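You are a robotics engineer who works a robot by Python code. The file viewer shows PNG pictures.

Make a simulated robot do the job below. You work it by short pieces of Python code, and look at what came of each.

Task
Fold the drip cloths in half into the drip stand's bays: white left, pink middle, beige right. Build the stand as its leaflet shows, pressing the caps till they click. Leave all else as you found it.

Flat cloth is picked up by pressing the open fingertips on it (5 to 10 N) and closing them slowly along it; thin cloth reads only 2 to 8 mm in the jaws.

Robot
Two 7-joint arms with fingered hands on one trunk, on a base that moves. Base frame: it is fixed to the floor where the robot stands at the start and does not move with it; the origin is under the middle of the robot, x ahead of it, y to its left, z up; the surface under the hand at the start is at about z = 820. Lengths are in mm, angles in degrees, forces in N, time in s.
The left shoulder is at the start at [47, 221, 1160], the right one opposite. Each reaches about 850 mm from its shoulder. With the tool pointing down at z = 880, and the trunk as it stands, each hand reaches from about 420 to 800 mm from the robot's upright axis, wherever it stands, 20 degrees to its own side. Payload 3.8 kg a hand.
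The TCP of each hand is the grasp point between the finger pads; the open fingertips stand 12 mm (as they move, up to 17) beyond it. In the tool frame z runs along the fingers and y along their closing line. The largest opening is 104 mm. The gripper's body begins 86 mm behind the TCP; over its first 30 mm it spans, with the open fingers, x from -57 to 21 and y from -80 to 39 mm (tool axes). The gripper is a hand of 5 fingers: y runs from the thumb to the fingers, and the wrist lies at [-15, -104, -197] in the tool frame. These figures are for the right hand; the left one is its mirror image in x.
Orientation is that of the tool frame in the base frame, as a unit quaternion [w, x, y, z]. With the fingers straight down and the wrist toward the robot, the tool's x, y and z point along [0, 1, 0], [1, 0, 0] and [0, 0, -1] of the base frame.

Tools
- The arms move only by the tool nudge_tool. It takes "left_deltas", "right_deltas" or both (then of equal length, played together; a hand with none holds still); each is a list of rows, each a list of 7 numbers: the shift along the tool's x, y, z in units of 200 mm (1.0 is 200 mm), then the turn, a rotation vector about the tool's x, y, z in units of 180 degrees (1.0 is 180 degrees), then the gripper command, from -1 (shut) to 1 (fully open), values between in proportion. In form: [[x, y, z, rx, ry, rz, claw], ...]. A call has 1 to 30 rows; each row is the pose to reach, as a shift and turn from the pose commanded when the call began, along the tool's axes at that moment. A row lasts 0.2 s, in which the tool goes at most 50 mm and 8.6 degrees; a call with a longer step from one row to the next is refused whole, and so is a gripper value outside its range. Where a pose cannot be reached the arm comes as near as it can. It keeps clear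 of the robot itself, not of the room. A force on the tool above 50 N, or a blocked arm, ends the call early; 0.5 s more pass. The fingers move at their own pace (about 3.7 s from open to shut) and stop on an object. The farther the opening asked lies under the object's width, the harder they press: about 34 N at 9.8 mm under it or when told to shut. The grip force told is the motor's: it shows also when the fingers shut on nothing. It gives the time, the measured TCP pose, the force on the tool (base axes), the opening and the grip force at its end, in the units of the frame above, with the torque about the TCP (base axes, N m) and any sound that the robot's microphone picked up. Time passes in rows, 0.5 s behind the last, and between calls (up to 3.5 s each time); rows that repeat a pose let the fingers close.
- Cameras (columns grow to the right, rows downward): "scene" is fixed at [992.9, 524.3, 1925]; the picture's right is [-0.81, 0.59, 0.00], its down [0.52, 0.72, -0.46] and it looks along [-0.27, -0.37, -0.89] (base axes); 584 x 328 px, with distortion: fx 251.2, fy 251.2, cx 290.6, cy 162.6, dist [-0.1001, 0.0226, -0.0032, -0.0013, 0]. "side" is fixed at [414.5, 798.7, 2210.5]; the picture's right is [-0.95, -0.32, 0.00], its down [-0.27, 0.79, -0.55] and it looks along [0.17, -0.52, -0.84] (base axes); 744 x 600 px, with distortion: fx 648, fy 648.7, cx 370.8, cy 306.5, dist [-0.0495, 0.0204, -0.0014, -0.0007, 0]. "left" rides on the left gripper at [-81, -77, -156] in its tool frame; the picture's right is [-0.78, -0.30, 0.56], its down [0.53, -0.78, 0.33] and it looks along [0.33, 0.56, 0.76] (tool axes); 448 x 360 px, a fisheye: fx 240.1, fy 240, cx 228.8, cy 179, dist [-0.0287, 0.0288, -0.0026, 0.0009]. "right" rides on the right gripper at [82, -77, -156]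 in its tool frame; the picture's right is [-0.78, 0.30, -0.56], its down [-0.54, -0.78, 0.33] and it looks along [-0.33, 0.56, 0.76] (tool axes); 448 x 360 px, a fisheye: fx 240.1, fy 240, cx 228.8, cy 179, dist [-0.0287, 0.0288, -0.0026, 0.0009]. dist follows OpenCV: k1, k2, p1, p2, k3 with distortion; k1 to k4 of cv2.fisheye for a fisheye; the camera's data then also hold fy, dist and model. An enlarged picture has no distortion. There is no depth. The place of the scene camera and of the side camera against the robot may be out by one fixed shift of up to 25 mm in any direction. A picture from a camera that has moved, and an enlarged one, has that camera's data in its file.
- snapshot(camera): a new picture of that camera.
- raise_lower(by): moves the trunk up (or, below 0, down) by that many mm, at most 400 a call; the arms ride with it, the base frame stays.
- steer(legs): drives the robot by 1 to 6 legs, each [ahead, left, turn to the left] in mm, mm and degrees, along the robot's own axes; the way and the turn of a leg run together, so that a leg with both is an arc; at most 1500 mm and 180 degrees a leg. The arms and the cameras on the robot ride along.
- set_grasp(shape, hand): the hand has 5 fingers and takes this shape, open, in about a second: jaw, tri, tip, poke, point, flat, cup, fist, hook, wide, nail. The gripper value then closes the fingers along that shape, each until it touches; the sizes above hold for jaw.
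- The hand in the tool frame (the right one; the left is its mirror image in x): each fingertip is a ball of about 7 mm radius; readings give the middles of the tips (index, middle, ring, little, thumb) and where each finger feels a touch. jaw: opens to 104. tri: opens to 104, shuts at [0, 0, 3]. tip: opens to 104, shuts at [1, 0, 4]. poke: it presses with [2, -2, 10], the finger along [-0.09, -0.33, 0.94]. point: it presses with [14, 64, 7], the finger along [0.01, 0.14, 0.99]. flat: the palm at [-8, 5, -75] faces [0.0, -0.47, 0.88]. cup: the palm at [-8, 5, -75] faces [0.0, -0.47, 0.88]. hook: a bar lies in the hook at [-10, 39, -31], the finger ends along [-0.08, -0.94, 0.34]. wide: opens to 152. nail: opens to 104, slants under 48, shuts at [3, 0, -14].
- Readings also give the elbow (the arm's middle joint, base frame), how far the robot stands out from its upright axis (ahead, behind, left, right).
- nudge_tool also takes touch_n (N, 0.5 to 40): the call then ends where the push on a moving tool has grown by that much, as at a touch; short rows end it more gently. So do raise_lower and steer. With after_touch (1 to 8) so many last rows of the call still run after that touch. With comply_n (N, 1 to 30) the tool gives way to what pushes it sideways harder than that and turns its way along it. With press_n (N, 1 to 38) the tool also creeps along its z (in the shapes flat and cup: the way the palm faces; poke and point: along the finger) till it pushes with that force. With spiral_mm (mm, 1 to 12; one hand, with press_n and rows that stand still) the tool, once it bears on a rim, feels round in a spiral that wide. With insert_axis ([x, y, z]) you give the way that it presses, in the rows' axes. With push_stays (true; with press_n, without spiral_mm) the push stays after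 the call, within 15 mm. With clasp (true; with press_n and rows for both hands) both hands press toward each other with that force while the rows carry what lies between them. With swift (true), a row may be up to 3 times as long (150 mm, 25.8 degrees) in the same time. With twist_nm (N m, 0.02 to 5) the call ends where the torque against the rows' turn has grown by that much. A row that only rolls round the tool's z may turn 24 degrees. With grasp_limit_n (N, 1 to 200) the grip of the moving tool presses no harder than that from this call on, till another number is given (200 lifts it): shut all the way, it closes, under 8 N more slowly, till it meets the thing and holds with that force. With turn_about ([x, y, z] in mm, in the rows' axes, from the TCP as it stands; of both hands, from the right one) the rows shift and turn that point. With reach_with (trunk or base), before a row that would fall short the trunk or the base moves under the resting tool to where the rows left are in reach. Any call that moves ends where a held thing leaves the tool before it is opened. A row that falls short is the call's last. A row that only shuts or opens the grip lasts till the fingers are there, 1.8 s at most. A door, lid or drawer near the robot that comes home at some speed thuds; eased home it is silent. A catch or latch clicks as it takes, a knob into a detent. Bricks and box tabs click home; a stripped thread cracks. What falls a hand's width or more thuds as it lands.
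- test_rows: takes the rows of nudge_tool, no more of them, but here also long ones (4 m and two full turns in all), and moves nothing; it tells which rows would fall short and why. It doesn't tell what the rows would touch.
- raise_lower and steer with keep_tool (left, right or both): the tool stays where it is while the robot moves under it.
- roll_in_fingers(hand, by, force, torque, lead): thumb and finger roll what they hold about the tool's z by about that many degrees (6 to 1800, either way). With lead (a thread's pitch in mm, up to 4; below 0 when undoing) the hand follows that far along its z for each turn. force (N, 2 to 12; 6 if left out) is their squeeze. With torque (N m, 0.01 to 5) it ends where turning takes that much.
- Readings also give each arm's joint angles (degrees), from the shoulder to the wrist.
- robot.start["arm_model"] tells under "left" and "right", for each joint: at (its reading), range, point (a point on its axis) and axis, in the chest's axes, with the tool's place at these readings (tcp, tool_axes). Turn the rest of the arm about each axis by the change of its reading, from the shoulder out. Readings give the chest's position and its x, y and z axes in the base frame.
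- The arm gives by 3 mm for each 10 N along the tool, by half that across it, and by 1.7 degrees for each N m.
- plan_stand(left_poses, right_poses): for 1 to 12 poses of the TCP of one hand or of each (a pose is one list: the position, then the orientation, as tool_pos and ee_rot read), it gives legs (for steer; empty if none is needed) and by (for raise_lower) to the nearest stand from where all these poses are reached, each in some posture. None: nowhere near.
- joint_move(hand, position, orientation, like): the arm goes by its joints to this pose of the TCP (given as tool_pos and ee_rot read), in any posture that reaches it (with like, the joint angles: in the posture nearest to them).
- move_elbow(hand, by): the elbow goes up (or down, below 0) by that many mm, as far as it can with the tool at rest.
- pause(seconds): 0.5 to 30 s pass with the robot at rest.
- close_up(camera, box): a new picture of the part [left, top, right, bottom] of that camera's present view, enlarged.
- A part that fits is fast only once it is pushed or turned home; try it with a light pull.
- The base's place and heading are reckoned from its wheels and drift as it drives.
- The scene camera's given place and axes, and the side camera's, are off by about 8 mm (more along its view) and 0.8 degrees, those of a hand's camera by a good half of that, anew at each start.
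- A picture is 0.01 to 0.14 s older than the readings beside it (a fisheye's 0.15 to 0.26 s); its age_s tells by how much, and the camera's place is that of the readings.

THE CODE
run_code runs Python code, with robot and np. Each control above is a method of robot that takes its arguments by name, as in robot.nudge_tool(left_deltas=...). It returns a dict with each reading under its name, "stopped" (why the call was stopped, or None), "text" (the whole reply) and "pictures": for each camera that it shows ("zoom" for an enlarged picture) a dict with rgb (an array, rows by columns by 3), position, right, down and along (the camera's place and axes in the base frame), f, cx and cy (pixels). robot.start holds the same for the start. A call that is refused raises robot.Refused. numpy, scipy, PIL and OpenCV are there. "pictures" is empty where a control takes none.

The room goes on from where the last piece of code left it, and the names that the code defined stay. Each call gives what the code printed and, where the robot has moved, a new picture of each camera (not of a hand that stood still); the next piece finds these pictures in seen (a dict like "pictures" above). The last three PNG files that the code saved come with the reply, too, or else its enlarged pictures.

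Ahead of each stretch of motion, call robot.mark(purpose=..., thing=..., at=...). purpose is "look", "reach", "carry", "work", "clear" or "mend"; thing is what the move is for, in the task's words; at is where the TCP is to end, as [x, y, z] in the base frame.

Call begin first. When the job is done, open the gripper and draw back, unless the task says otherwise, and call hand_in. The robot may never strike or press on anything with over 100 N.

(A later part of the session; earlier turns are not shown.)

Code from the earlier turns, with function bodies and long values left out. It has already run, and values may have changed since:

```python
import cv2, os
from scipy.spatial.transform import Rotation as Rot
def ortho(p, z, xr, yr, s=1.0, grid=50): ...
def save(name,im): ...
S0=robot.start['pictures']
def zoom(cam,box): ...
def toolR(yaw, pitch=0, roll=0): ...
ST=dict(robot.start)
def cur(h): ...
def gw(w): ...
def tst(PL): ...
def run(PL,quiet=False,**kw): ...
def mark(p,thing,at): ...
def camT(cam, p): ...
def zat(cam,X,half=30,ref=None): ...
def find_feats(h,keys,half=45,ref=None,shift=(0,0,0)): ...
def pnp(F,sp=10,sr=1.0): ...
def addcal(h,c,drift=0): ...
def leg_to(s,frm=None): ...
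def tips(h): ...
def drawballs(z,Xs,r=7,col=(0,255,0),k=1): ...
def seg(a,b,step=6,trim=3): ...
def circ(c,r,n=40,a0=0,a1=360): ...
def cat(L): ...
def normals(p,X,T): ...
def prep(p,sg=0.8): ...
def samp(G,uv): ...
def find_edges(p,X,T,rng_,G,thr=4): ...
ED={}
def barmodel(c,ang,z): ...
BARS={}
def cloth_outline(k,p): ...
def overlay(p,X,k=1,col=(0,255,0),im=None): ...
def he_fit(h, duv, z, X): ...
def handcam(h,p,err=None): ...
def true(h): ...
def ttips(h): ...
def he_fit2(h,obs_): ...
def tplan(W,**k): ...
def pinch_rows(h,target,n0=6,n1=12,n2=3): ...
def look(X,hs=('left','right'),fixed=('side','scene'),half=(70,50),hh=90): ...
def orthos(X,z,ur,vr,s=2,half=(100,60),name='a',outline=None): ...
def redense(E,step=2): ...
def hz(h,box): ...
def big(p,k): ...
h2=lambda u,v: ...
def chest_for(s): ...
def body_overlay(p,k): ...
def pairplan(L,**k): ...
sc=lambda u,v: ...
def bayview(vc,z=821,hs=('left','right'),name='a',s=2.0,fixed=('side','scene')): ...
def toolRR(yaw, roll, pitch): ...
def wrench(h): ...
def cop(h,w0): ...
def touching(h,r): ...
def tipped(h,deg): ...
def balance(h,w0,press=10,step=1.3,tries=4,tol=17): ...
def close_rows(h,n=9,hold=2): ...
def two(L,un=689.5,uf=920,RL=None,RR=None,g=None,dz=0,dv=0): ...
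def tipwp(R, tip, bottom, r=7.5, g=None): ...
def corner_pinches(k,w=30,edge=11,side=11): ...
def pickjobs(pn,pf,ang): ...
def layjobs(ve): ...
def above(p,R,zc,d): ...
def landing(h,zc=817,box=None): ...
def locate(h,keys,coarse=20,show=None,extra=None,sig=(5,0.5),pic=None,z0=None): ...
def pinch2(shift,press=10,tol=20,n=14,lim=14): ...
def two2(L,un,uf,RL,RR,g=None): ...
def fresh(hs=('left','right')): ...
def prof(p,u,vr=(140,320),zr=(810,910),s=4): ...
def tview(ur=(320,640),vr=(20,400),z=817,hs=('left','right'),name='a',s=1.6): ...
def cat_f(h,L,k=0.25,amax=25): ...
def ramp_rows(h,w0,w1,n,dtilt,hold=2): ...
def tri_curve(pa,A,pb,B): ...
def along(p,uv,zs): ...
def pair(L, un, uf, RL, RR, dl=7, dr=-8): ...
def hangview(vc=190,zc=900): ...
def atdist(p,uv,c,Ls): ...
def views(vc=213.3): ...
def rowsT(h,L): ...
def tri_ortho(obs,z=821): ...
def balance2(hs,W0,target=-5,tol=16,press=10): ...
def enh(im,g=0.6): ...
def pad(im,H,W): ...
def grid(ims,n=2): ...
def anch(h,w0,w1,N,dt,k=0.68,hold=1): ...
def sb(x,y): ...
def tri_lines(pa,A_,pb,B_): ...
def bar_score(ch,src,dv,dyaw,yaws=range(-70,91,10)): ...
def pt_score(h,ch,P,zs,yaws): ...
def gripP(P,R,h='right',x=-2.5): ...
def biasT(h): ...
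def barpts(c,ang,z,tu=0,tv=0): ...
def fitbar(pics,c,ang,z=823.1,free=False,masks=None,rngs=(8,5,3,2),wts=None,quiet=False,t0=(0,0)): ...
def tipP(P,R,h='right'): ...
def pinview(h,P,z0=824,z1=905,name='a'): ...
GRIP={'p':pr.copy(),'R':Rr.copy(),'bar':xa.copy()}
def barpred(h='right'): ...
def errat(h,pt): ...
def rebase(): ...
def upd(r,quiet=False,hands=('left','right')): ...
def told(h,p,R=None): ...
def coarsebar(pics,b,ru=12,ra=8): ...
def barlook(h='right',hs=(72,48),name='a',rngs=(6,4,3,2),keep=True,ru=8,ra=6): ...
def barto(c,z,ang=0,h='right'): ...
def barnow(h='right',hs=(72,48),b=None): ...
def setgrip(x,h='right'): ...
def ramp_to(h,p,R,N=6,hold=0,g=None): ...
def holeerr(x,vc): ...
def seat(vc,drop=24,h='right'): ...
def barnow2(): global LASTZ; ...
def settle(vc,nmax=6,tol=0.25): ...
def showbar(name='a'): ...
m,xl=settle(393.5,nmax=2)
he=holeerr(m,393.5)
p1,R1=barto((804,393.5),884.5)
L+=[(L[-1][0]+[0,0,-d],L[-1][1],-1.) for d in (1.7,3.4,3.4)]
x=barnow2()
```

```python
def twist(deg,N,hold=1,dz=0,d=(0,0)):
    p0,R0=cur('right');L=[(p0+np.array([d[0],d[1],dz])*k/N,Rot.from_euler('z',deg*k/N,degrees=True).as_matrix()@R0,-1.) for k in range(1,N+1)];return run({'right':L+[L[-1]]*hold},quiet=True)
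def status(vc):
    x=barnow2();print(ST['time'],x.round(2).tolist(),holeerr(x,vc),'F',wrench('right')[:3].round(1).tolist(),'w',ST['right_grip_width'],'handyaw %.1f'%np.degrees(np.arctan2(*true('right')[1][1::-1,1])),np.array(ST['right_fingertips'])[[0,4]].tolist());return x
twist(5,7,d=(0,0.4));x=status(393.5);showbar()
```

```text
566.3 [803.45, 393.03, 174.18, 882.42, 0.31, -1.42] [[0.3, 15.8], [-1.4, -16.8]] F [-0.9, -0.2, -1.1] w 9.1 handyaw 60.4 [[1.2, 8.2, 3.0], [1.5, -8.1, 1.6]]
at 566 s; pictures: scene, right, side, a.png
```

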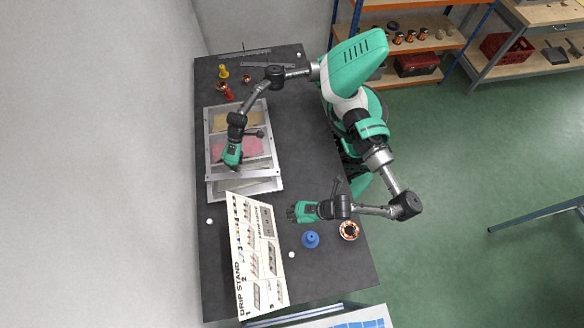

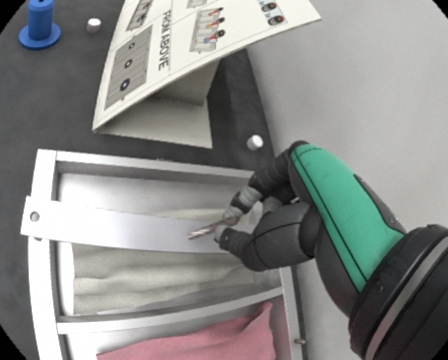

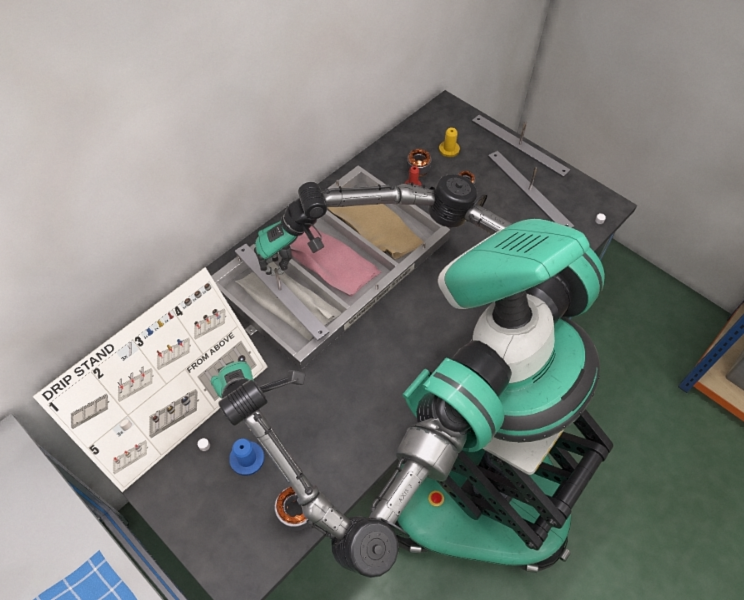

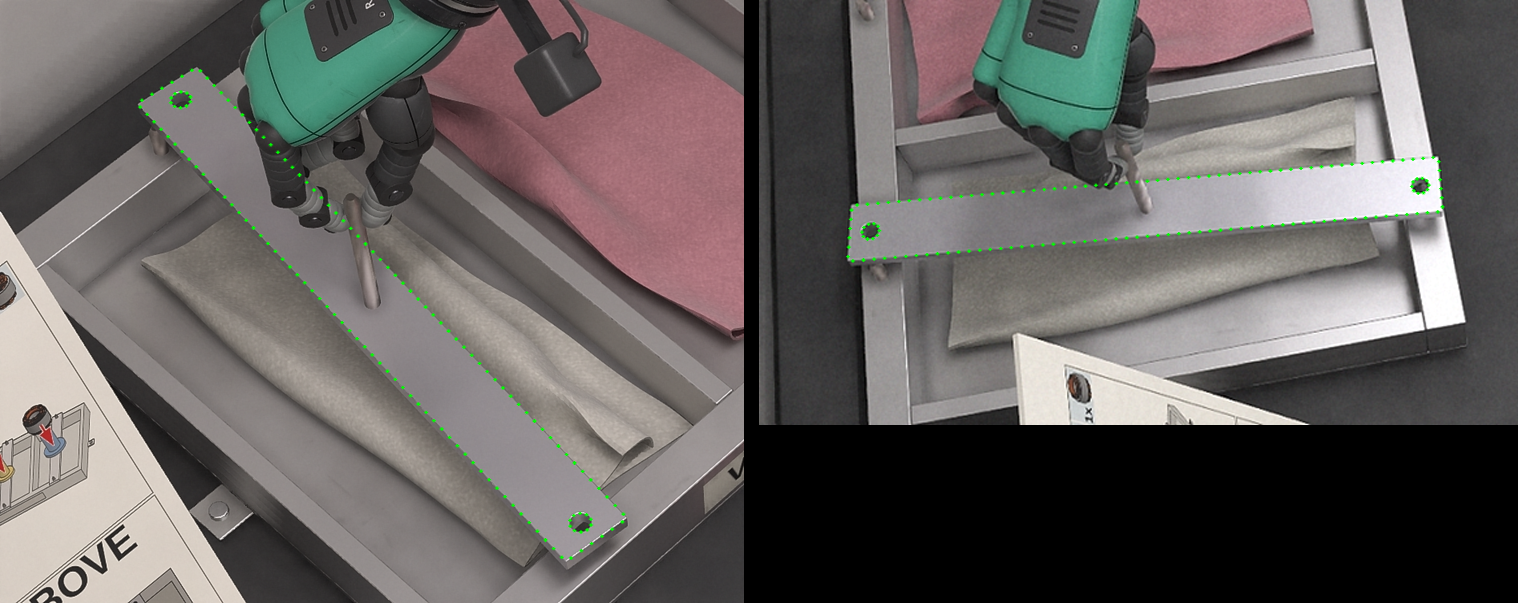

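```python
def tiltx(deg,N,dz=0,comp=0.4,hold=2,dyaw=0):
    p0,R0=cur('right');ax=R0[:,0];y=R0[:,1].copy();y[2]=0;y/=np.linalg.norm(y)
    L=[(p0+(np.array([0,0,dz])+y*72*comp*np.radians(deg))*k/N,Rot.from_euler('z',dyaw*k/N,degrees=True).as_matrix()@Rot.from_rotvec(ax*np.radians(deg)*k/N).as_matrix()@R0,-1.) for k in range(1,N+1)]
    return run({'right':L+[L[-1]]*hold},quiet=True)
g0=GRIP['bar'].copy();tiltx(-8,10,dz=3.0,dyaw=-1.5);setgrip([804,393.5,177,885,1.0,-3]);x=status(393.5);showbar()
```

```text
568.8 [803.06, 394.37, 179.68, 884.71, 1.13, -4.99] [[-0.9, 1.8], [-0.9, -0.0]] F [-0.2, -0.3, -2.9] w 8.7 handyaw 58.8 [[1.2, 8.2, 3.0], [0.5, -7.8, 2.5]]
at 569 s; pictures: scene, right, side, a.png
```

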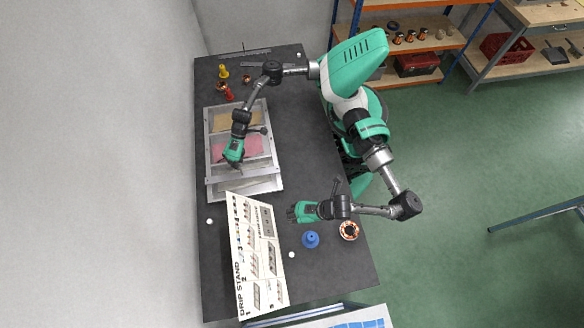

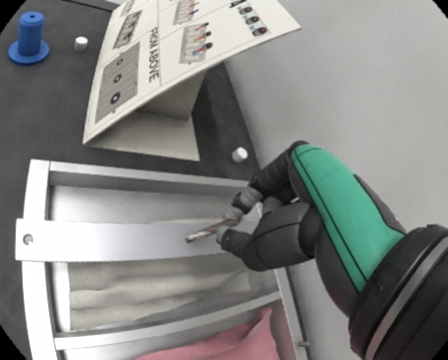

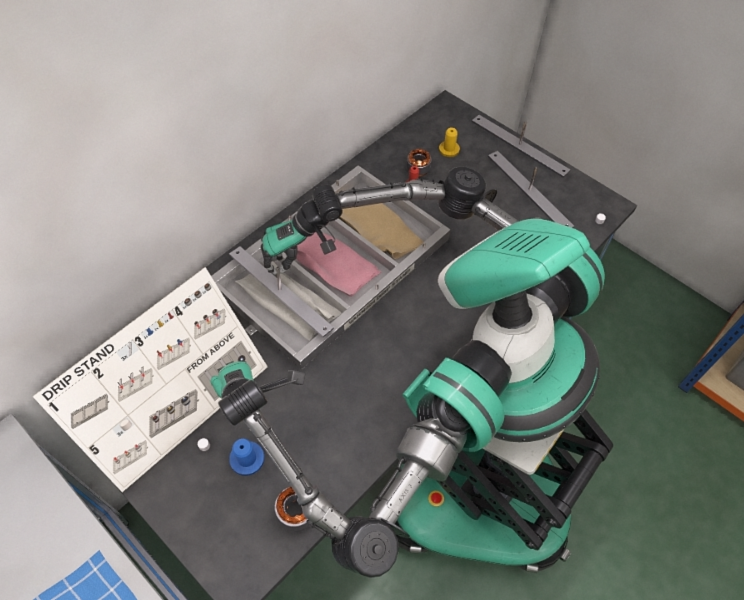

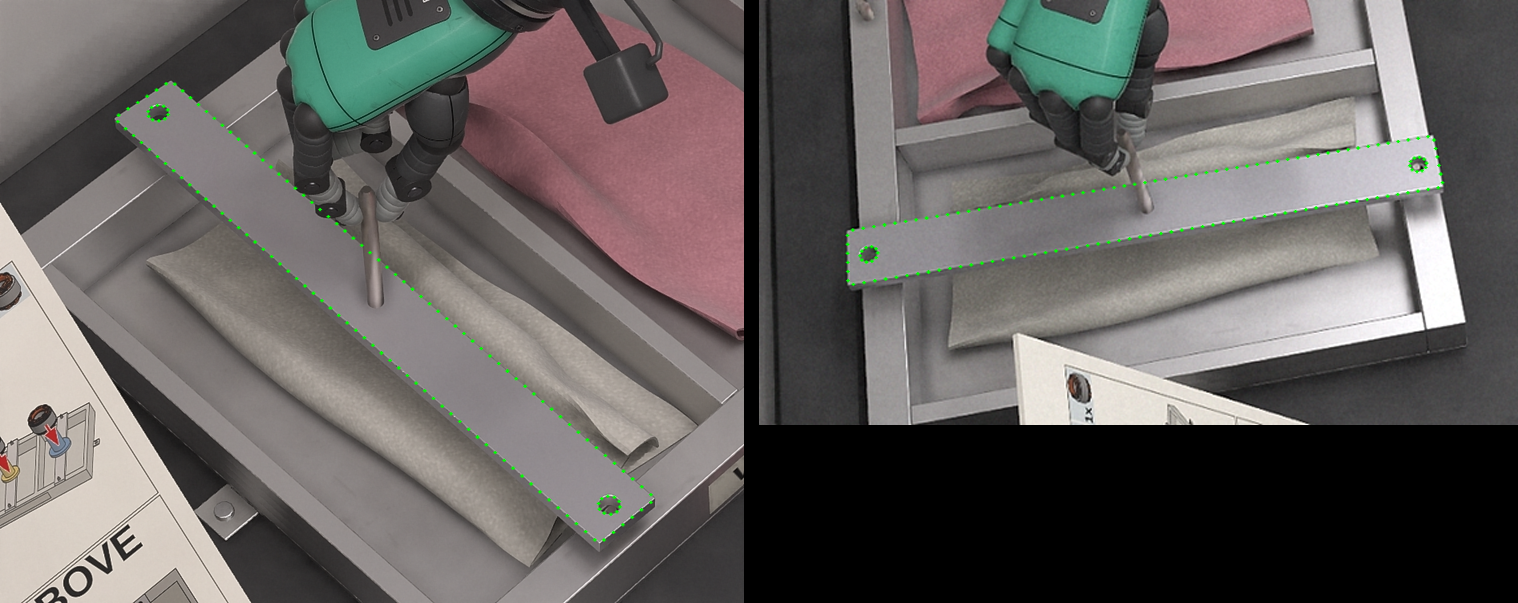

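```python
twist(0,5,dz=-5,d=(0.7,-0.9));x=status(393.5);showbar()
```

```text
570.1 [804.7, 392.7, 179.97, 879.34, 1.44, -4.83] [[0.7, -0.7], [0.7, -0.9]] F [-0.4, -0.4, -3.2] w 8.7 handyaw 58.8 [[1.2, 8.2, 3.0], [0.5, -7.8, 2.5]]
at 570 s; pictures: scene, right, side, a.png
```

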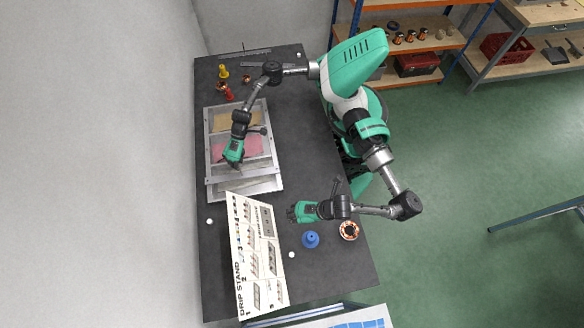

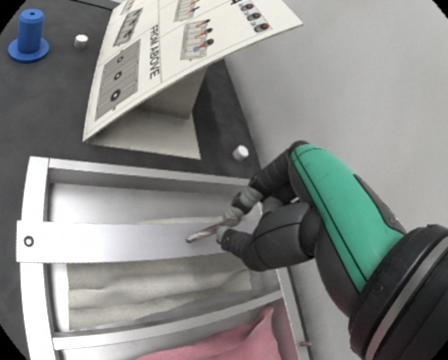

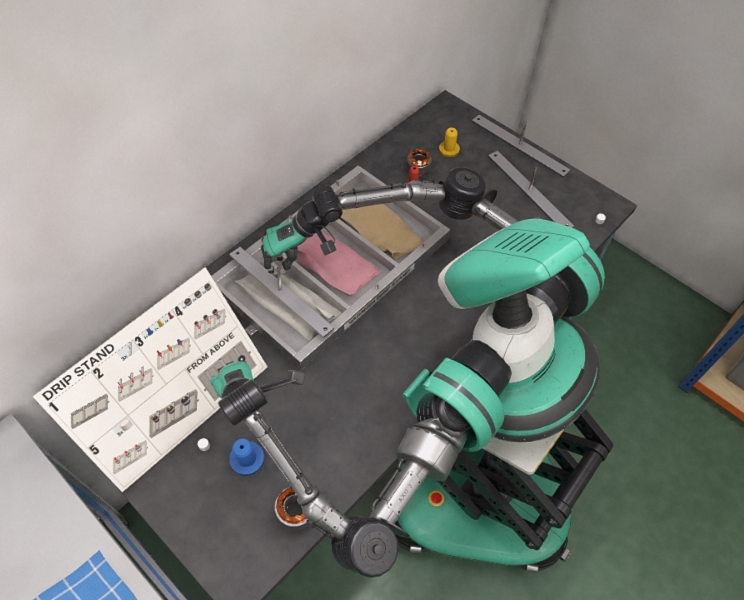

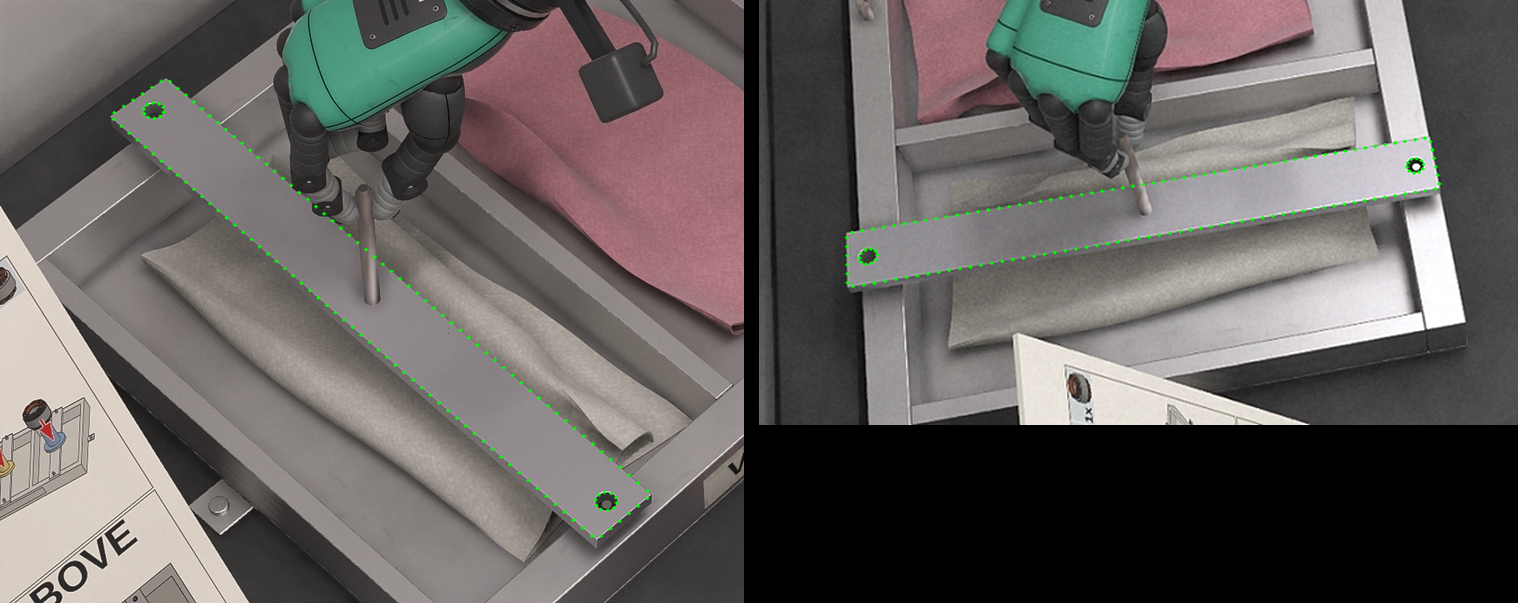

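```python
twist(0,4,hold=0,dz=-5.5,d=(-0.5,0.2));x=status(393.5)
he=holeerr(x,393.5)
if x[3]<875.5 and abs(x[4])<2.2 and max(np.linalg.norm(a) for a in he)<2:
    dz=865-x[3]
    tiltx(8,7,dz=dz+0.5,comp=0.5,hold=0);setgrip([804,393.5,180,865.5,0,-0.5]);x=status(393.5)
showbar()
```

```text
571.4 [804.47, 392.99, 180.17, 874.26, 2.04, -4.48] [[0.5, -1.0], [0.5, -0.0]] F [-0.1, -0.2, -2.8] w 9.5 handyaw 58.8 [[1.2, 8.2, 3.0], [0.4, -8.1, 1.3]]
573.6 [804.86, 392.76, 180.1, 865.16, 0.07, -1.66] [[0.9, -1.0], [0.9, -0.5]] F [-0.3, 0.3, -2.9] w 9.5 handyaw 58.8 [[1.2, 8.2, 3.0], [0.4, -8.1, 1.3]]
at 574 s; pictures: scene, right, side, a.png
```

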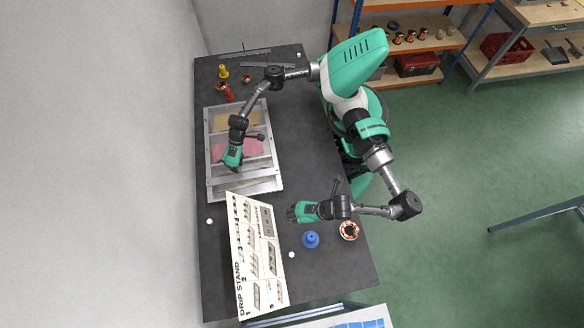

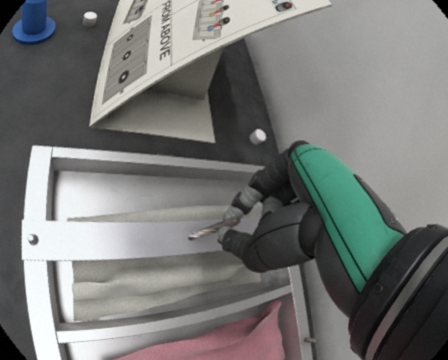

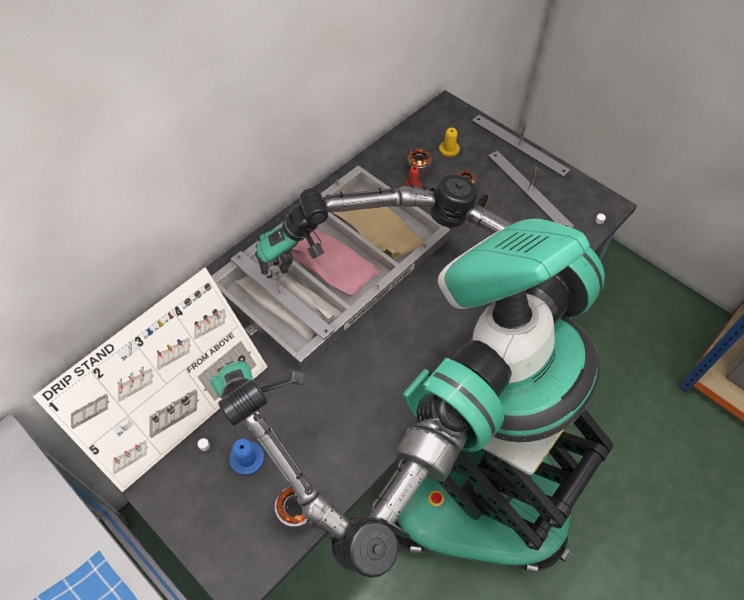

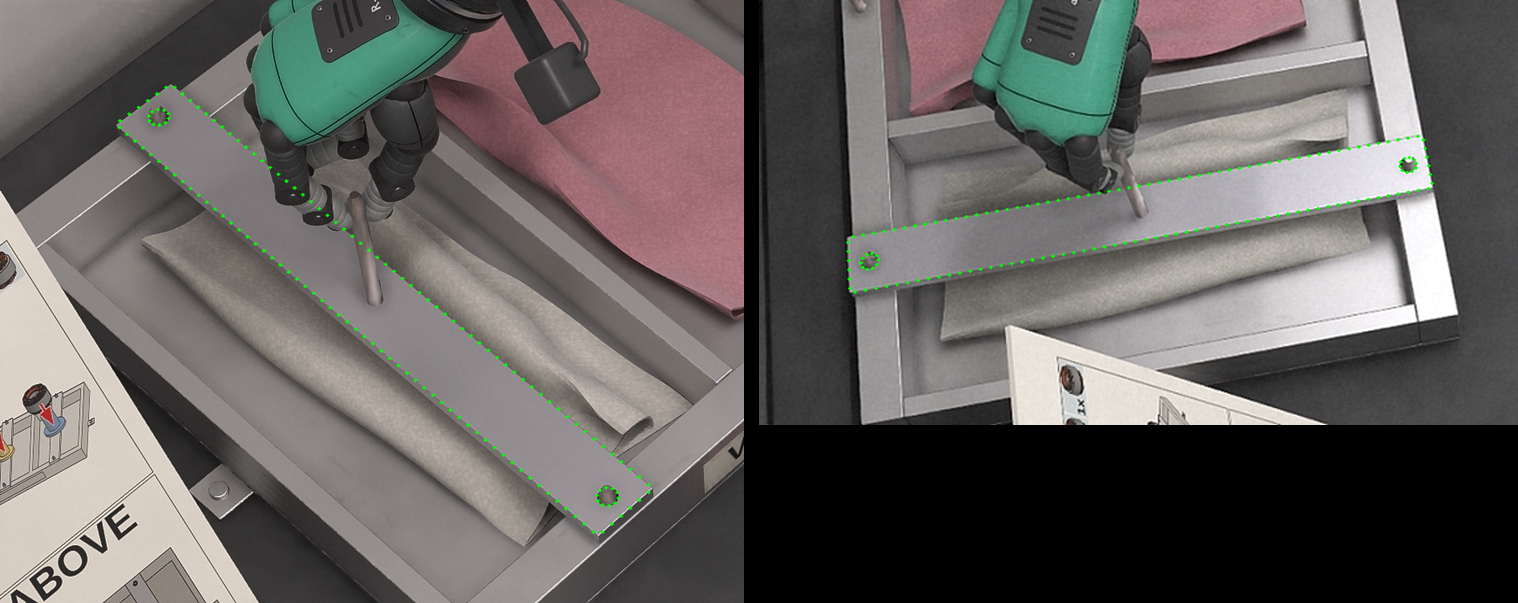

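```python
twist(0,2,hold=1,dz=-2,d=(-0.4,0.8));print(wrench('right').round(1))
# refit bars B and C before going there
for b_ in 'BC':
    c_,a_=BARS[b_];za=zat('side',c_,60,S0['side']);zb=zat('scene',c_,38,S0['scene']);xb=fitbar([za,zb],c_[:2],a_);BARS[b_]=(np.array([xb[0],xb[1],823.1]),xb[2]);ED[b_]=barpts(xb[:2],xb[2],823.1)
PB=BARS['B'][0][:2];RB=toolR(-15)
mark('clear','bar',(804,393,990))
p0,R0=cur('right');r=run({'right':[(p0,R0,gw(w_)) for w_ in (10,16,22,27,27)]},quiet=True);print(r['stopped'],ST['right_grip_width'])
pr,Rr=true('right')
mark('reach','bar',(*PB,897))
W={'right':[(pr+[0,0,32],Rr,None),((795,340,985),toolR(54),None),((760,50,995),toolR(25),None),((720,-300,985),toolR(-5),None),(tipP((PB[0],PB[1]+8,955),RB),RB,None),(tipP((*PB,932),RB),RB,None)]}
PL=tplan(W,v=42,hold=1);print(len(PL['right']))
if tst(PL):
    r=run(PL);im=locate('right',['B','C','table'],6);save('b',im);pinview('right',PB)
    za=zat('side',np.array((804,393,880.)),70,S0['side']);save('c',za['rgb'])
```

```text
[-1.5 -0.3 -0.9  0.  -0.  -0. ]
bar [706.41, -492.06, 0.01, 823.1, -0.0, -0.0] n [145, 145] med 0.12
bar [576.41, -361.31, -14.56, 823.1, -0.0, 0.0] n [133, 139] med 0.22
None 26.4
25
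test 25 rows: every row is in reach
t 582.5 stopped None base [203.7 207.2] 5.4
  right [ 724.8 -475.3  935.9] yaw -13.5 z [-0.0, -0.01, -1.0] F [ 5.4 -1.4  1. ] w 26.4 gf 0.1 q [110, 92, -78, 62, 90, -68, -14] el [ 347. -295. 1057.]
right err [-19.5 -20.4  -2.5] [0.08, -0.1, -1.28] pts 231 / 243 med px 0.19 true [ 705.3 -495.7  933.4]
at 583 s; pictures: scene, right, side, b.png, a.png, c.png
```

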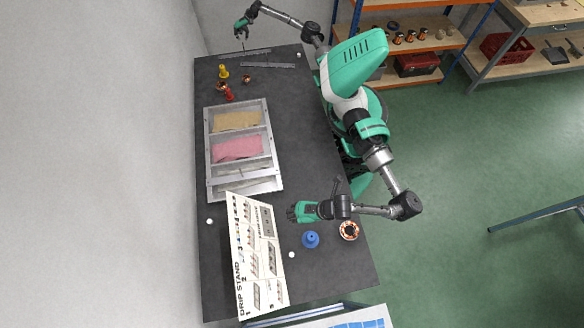

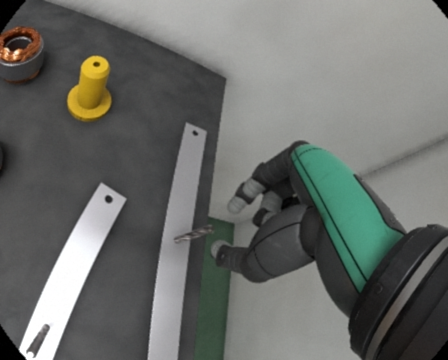

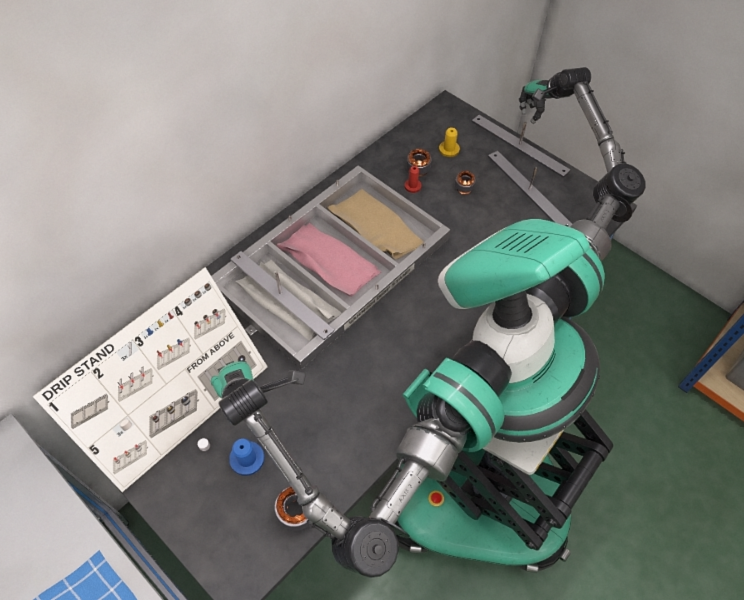

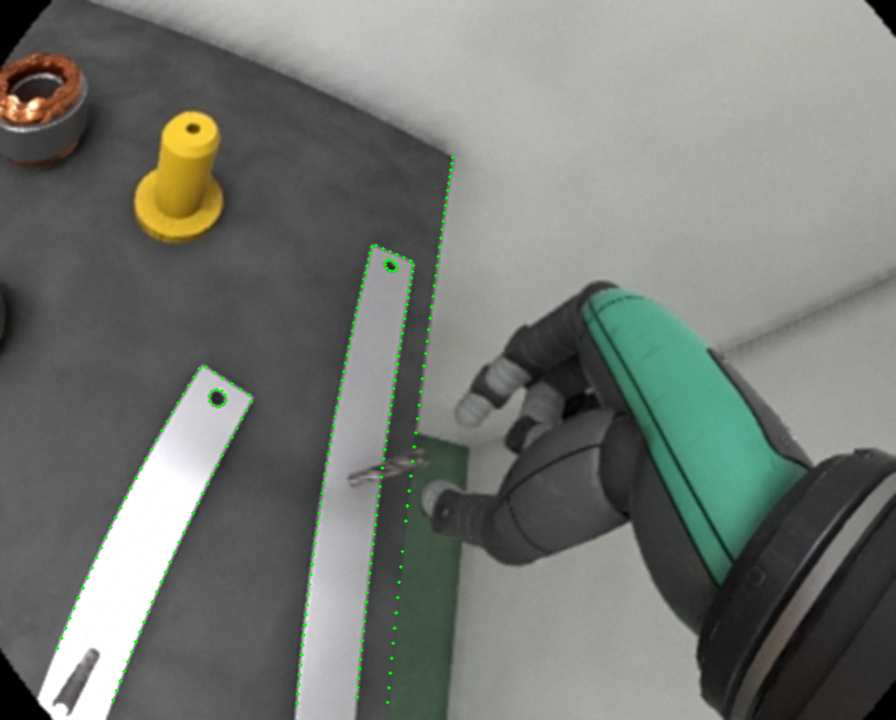

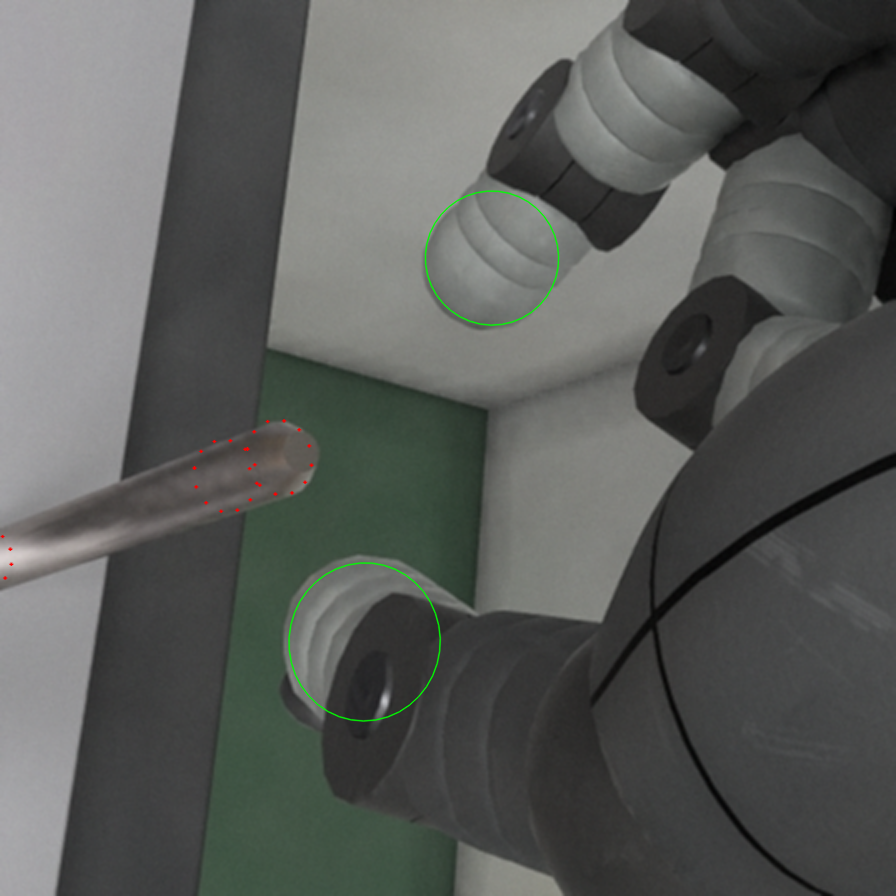

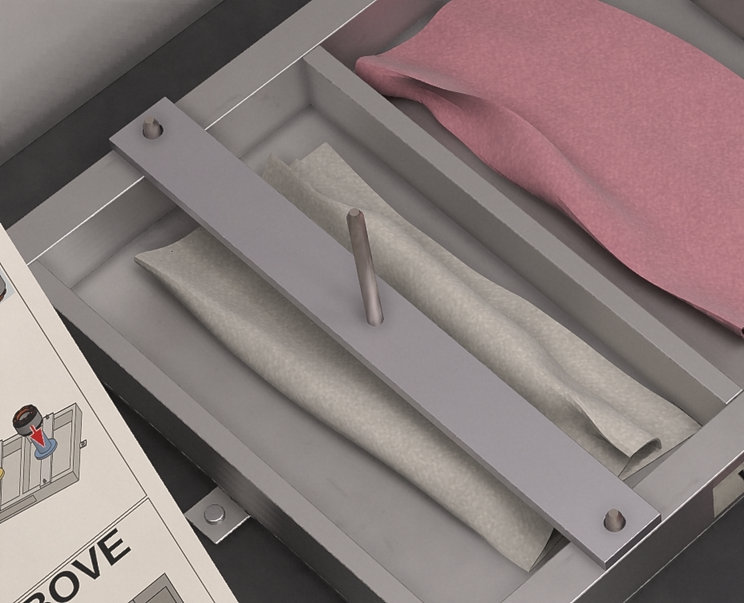

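```python
def pickbar(P,R,key):
    tp=lambda z:np.array([P[0],P[1],z])-R[:,0]*1.0
    r=run(tplan({'right':[(tp(915),R,None),(tp(895),R,gw(22))]},v=9,hold=1),quiet=True)
    locate('right',[key,'table'] if key=='C' else ['B','C','table'],2);p,Rt=true('right');d=Rt.T@(np.r_[P,893]-p);print('pin in tool',d)
    p0,R0=cur('right');dd=R0[:,0]*(d[0]-1.0)+R0[:,1]*(d[1]-0.3)
    rows=[(p0+dd*min(k/2,1),R0,float(g)) for k,g in enumerate(np.linspace(gw(22),-1,7),1)];rows+=[rows[-1]]*3
    r=run({'right':rows},grasp_limit_n=14);print(np.array(ST['right_fingertips'])[[0,4]].tolist())
    t=ST['right_touch'];return t[0] is not None and t[4] is not None and 6<ST['right_grip_width']<14 and abs(t[0][0]-t[4][0])<2.5
ok=pickbar(PB,RB,'B');pinview('right',PB)
if ok:
    c_,a_=BARS['B'];setgrip([c_[0],c_[1],a_,823.1,0,0])
    mark('carry','bar',(804,213.3,965));pr,Rr=true('right');w0=wrench('right')
    r=run(tplan({'right':[(pr+[0,0,12],Rr,None),(pr+[0,2,45],Rr,None)]},v=9,hold=1));print(wrench('right')-w0)
    x=status(0);showbar('b')
```

```text
right err [-20.  -21.1   1.3] [0.12, -0.19, -1.25] pts 214 / 222 med px 0.17 true [ 706.3 -492.6  898.4]
pin in tool [ 0.6 -0.   5.4]
t 586.5 stopped None base [203.7 207.2] 5.4
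  right [ 725.6 -472.7  898.4] yaw -13.5 z [0.004, -0.001, -1.0] F [ 6.2 -2.   2.3] w 8.2 gf 14.8 q [106, 94, -82, 64, 94, -61, -13] el [ 339. -297. 1053.]
  >> right_touch: [[1.1, 3.3, 3.0], -, -, -, [0.6, -4.8, 2.7]]
[[0.9, 6.8, 2.5], [0.8, -9.4, 1.9]]
t 588.5 stopped None base [203.7 207.2] 5.4
  right [ 725.9 -470.8  942. ] yaw -13.4 z [0.002, -0.001, -1.0] F [ 5.1 -1.5 -1.9] w 6.3 gf 14.5 q [108, 92, -76, 62, 90, -69, -13] el [ 347. -295. 1057.]
  >> right_touch: [[1.1, 2.6, 3.0], -, -, -, [0.0, -4.1, 2.6]]
[-1.1  0.5 -4.2  0.   0.   0. ]
588.5 [703.4, -491.56, 5.34, 864.52, 1.39, -0.67] [[-99.9, -506.5], [-101.3, -476.6]] F [5.1, -1.5, -1.9] w 6.3 handyaw -14.7 [[1.7, 6.2, 4.4], [-0.1, -9.5, 1.5]]
at 589 s; pictures: scene, right, side, a.png, b.png
```

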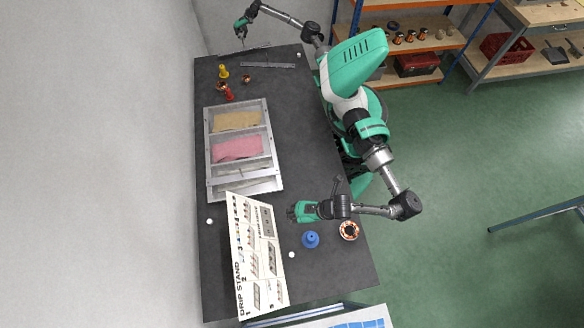

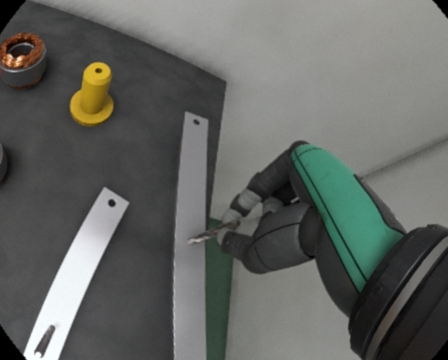

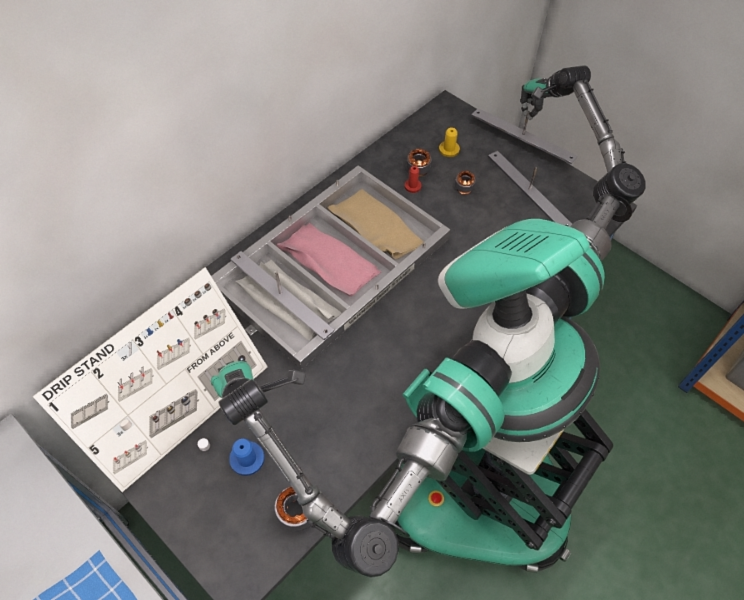

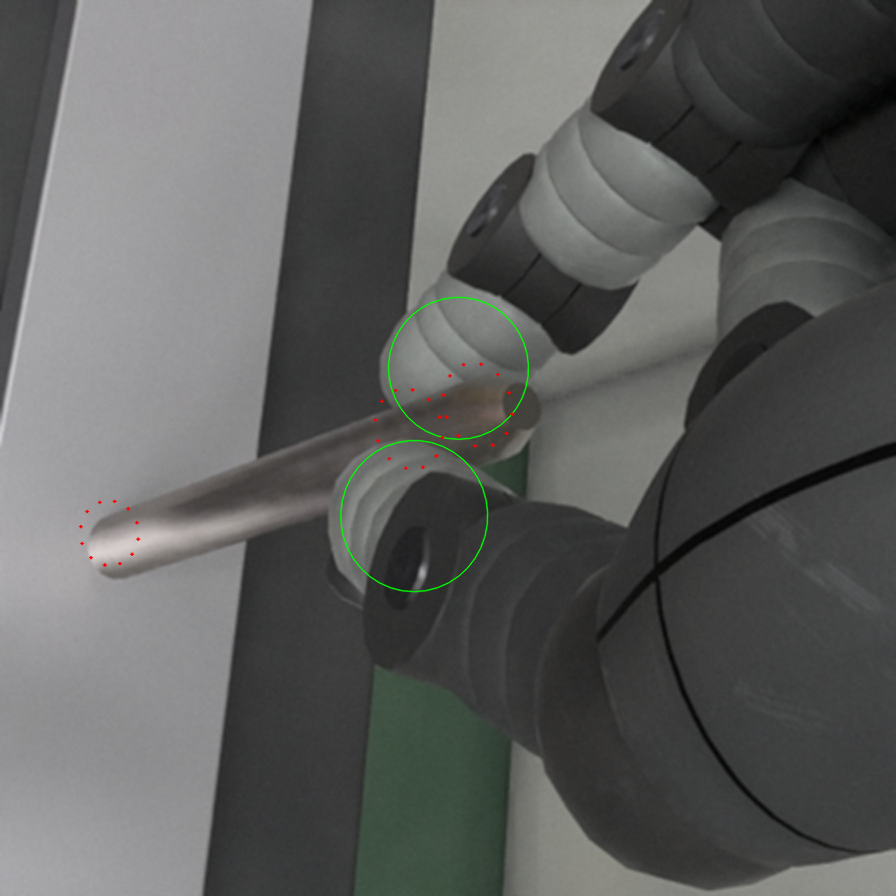

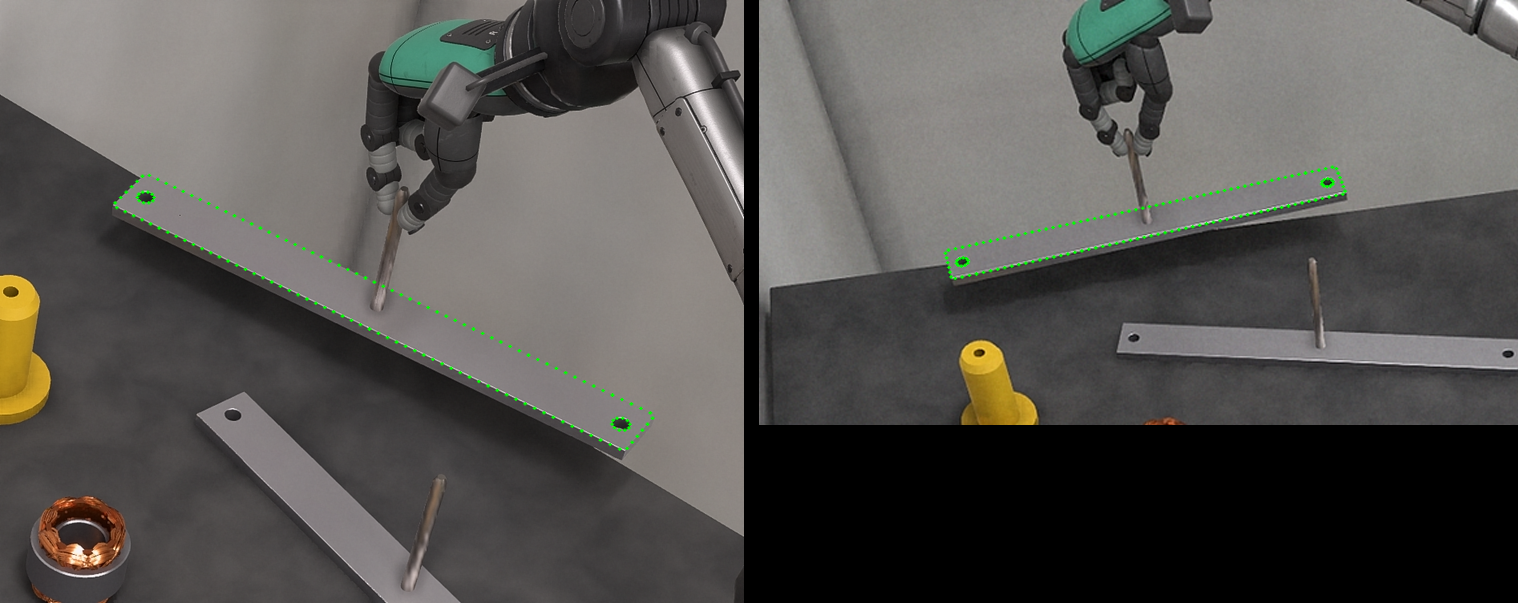

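```python
pr,Rr=true('right');p2,R2=barto((804,213.3),894);print(p2)
Rm=toolR(-17)
W={'right':[((706,-485,1000),Rr,None),((712,-420,1018),Rm,None),((745,-200,1012),R2,None),((790,80,1000),R2,None),((p2[0],p2[1]-8,p2[2]+14),R2,None),(p2,R2,None)]}
PL=tplan(W,v=30,hold=2);print(len(PL['right']))
if tst(PL):
    r=run(PL);b=barpred();setgrip(coarsebar([zat('side',b[[0,1,3]],72,S0['side']),zat('scene',b[[0,1,3]],48,S0['scene'])],b,8,8))
    m,xl=settle(213.3,nmax=3);showbar()
```

```text
[806.4 212.8 972.8]
29
test 29 rows: every row is in reach
t 591.9 stopped stopped in row 15 (right hand): the held thing left the tool; the commanded pose is now the measured one base [203.6 207.2] 5.4
  right [ 767.5 -124.2 1010.5] yaw -19.3 z [-0.0, 0.006, -1.0] F [ 5.2 -1.5  1.2] w 0.0 gf 8.0 q [112, 78, -72, 110, 70, -92, 52] el [ 416. -275. 1074.]
  >> stopped in row 15 (right hand): the held thing left the tool; the commanded pose is now the measured one
591.9 [750.74, -135.96, -6.32, 936.07, -3.61, 0.08] [[-52.3, -331.5], [-54.2, -367.0]]
592.5 [755.37, -135.02, -2.05, 938.25, -9.32, 0.13] [[-48.5, -342.6], [-48.7, -354.0]] 0.0
593.0 [753.99, -132.07, -1.99, 939.92, -11.47, -1.43] [[-49.9, -339.8], [-50.1, -350.9]] 0.0
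593.5 [752.51, -133.01, -0.64, 938.94, -12.84, -1.75] [[-51.5, -344.5], [-51.5, -348.1]] 0.0
at 593 s; pictures: scene, right, side, a.png
```

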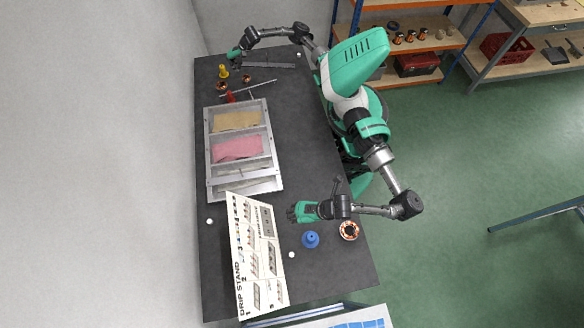

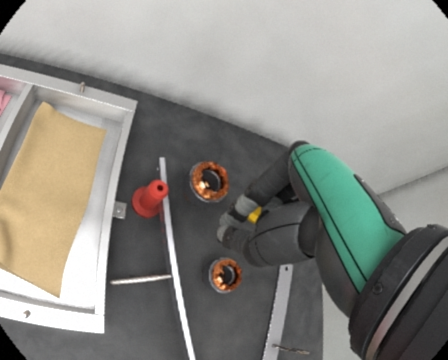

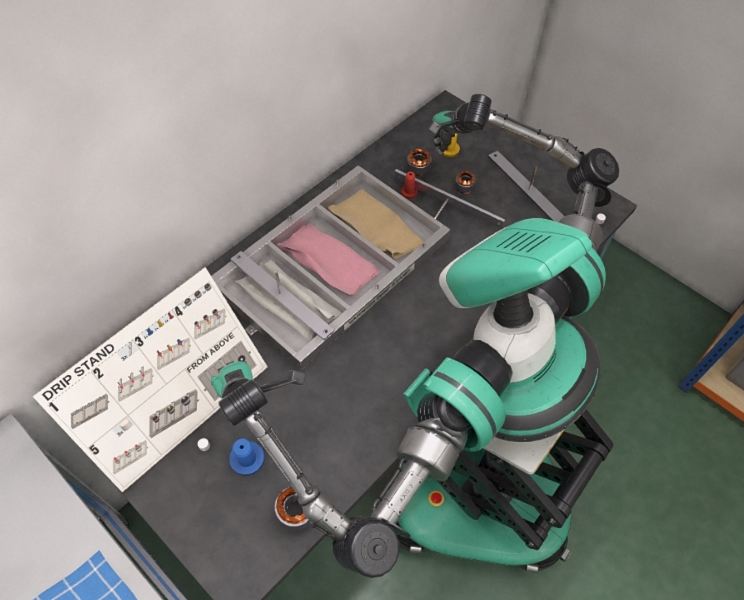

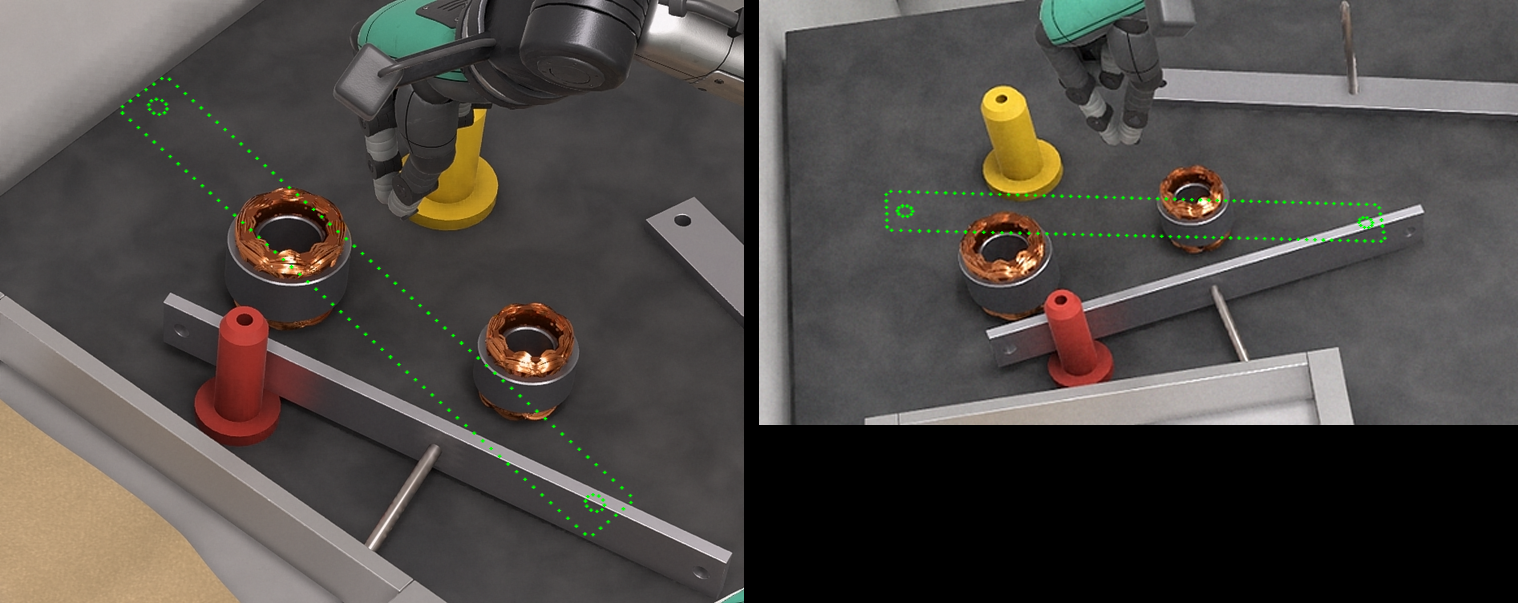

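```python
locate('right',['tray','C','table'],5)
Xc=np.array((720,-170,840.));za=zat('side',Xc,66,S0['side']);zb=zat('scene',Xc,40,S0['scene']);H=handcam('right',seen['right'])
save('a',grid([ortho(z,815,(500,940),(-380,-40),2,20) for z in (za,H)]));save('b',grid([za['rgb'],cv2.resize(zb['rgb'],None,fx=1.3,fy=1.3)]))
ZH=handcam('right',zoom('right',[80,140,290,350]));save('c',big(ZH,2))
```

```text
right err [-10.4 -21.8  -2. ] [0.63, -0.17, -1.03] pts 296 / 310 med px 0.13 true [ 757.6 -146.1 1008.4]
at 593 s; pictures: a.png, b.png, c.png
```

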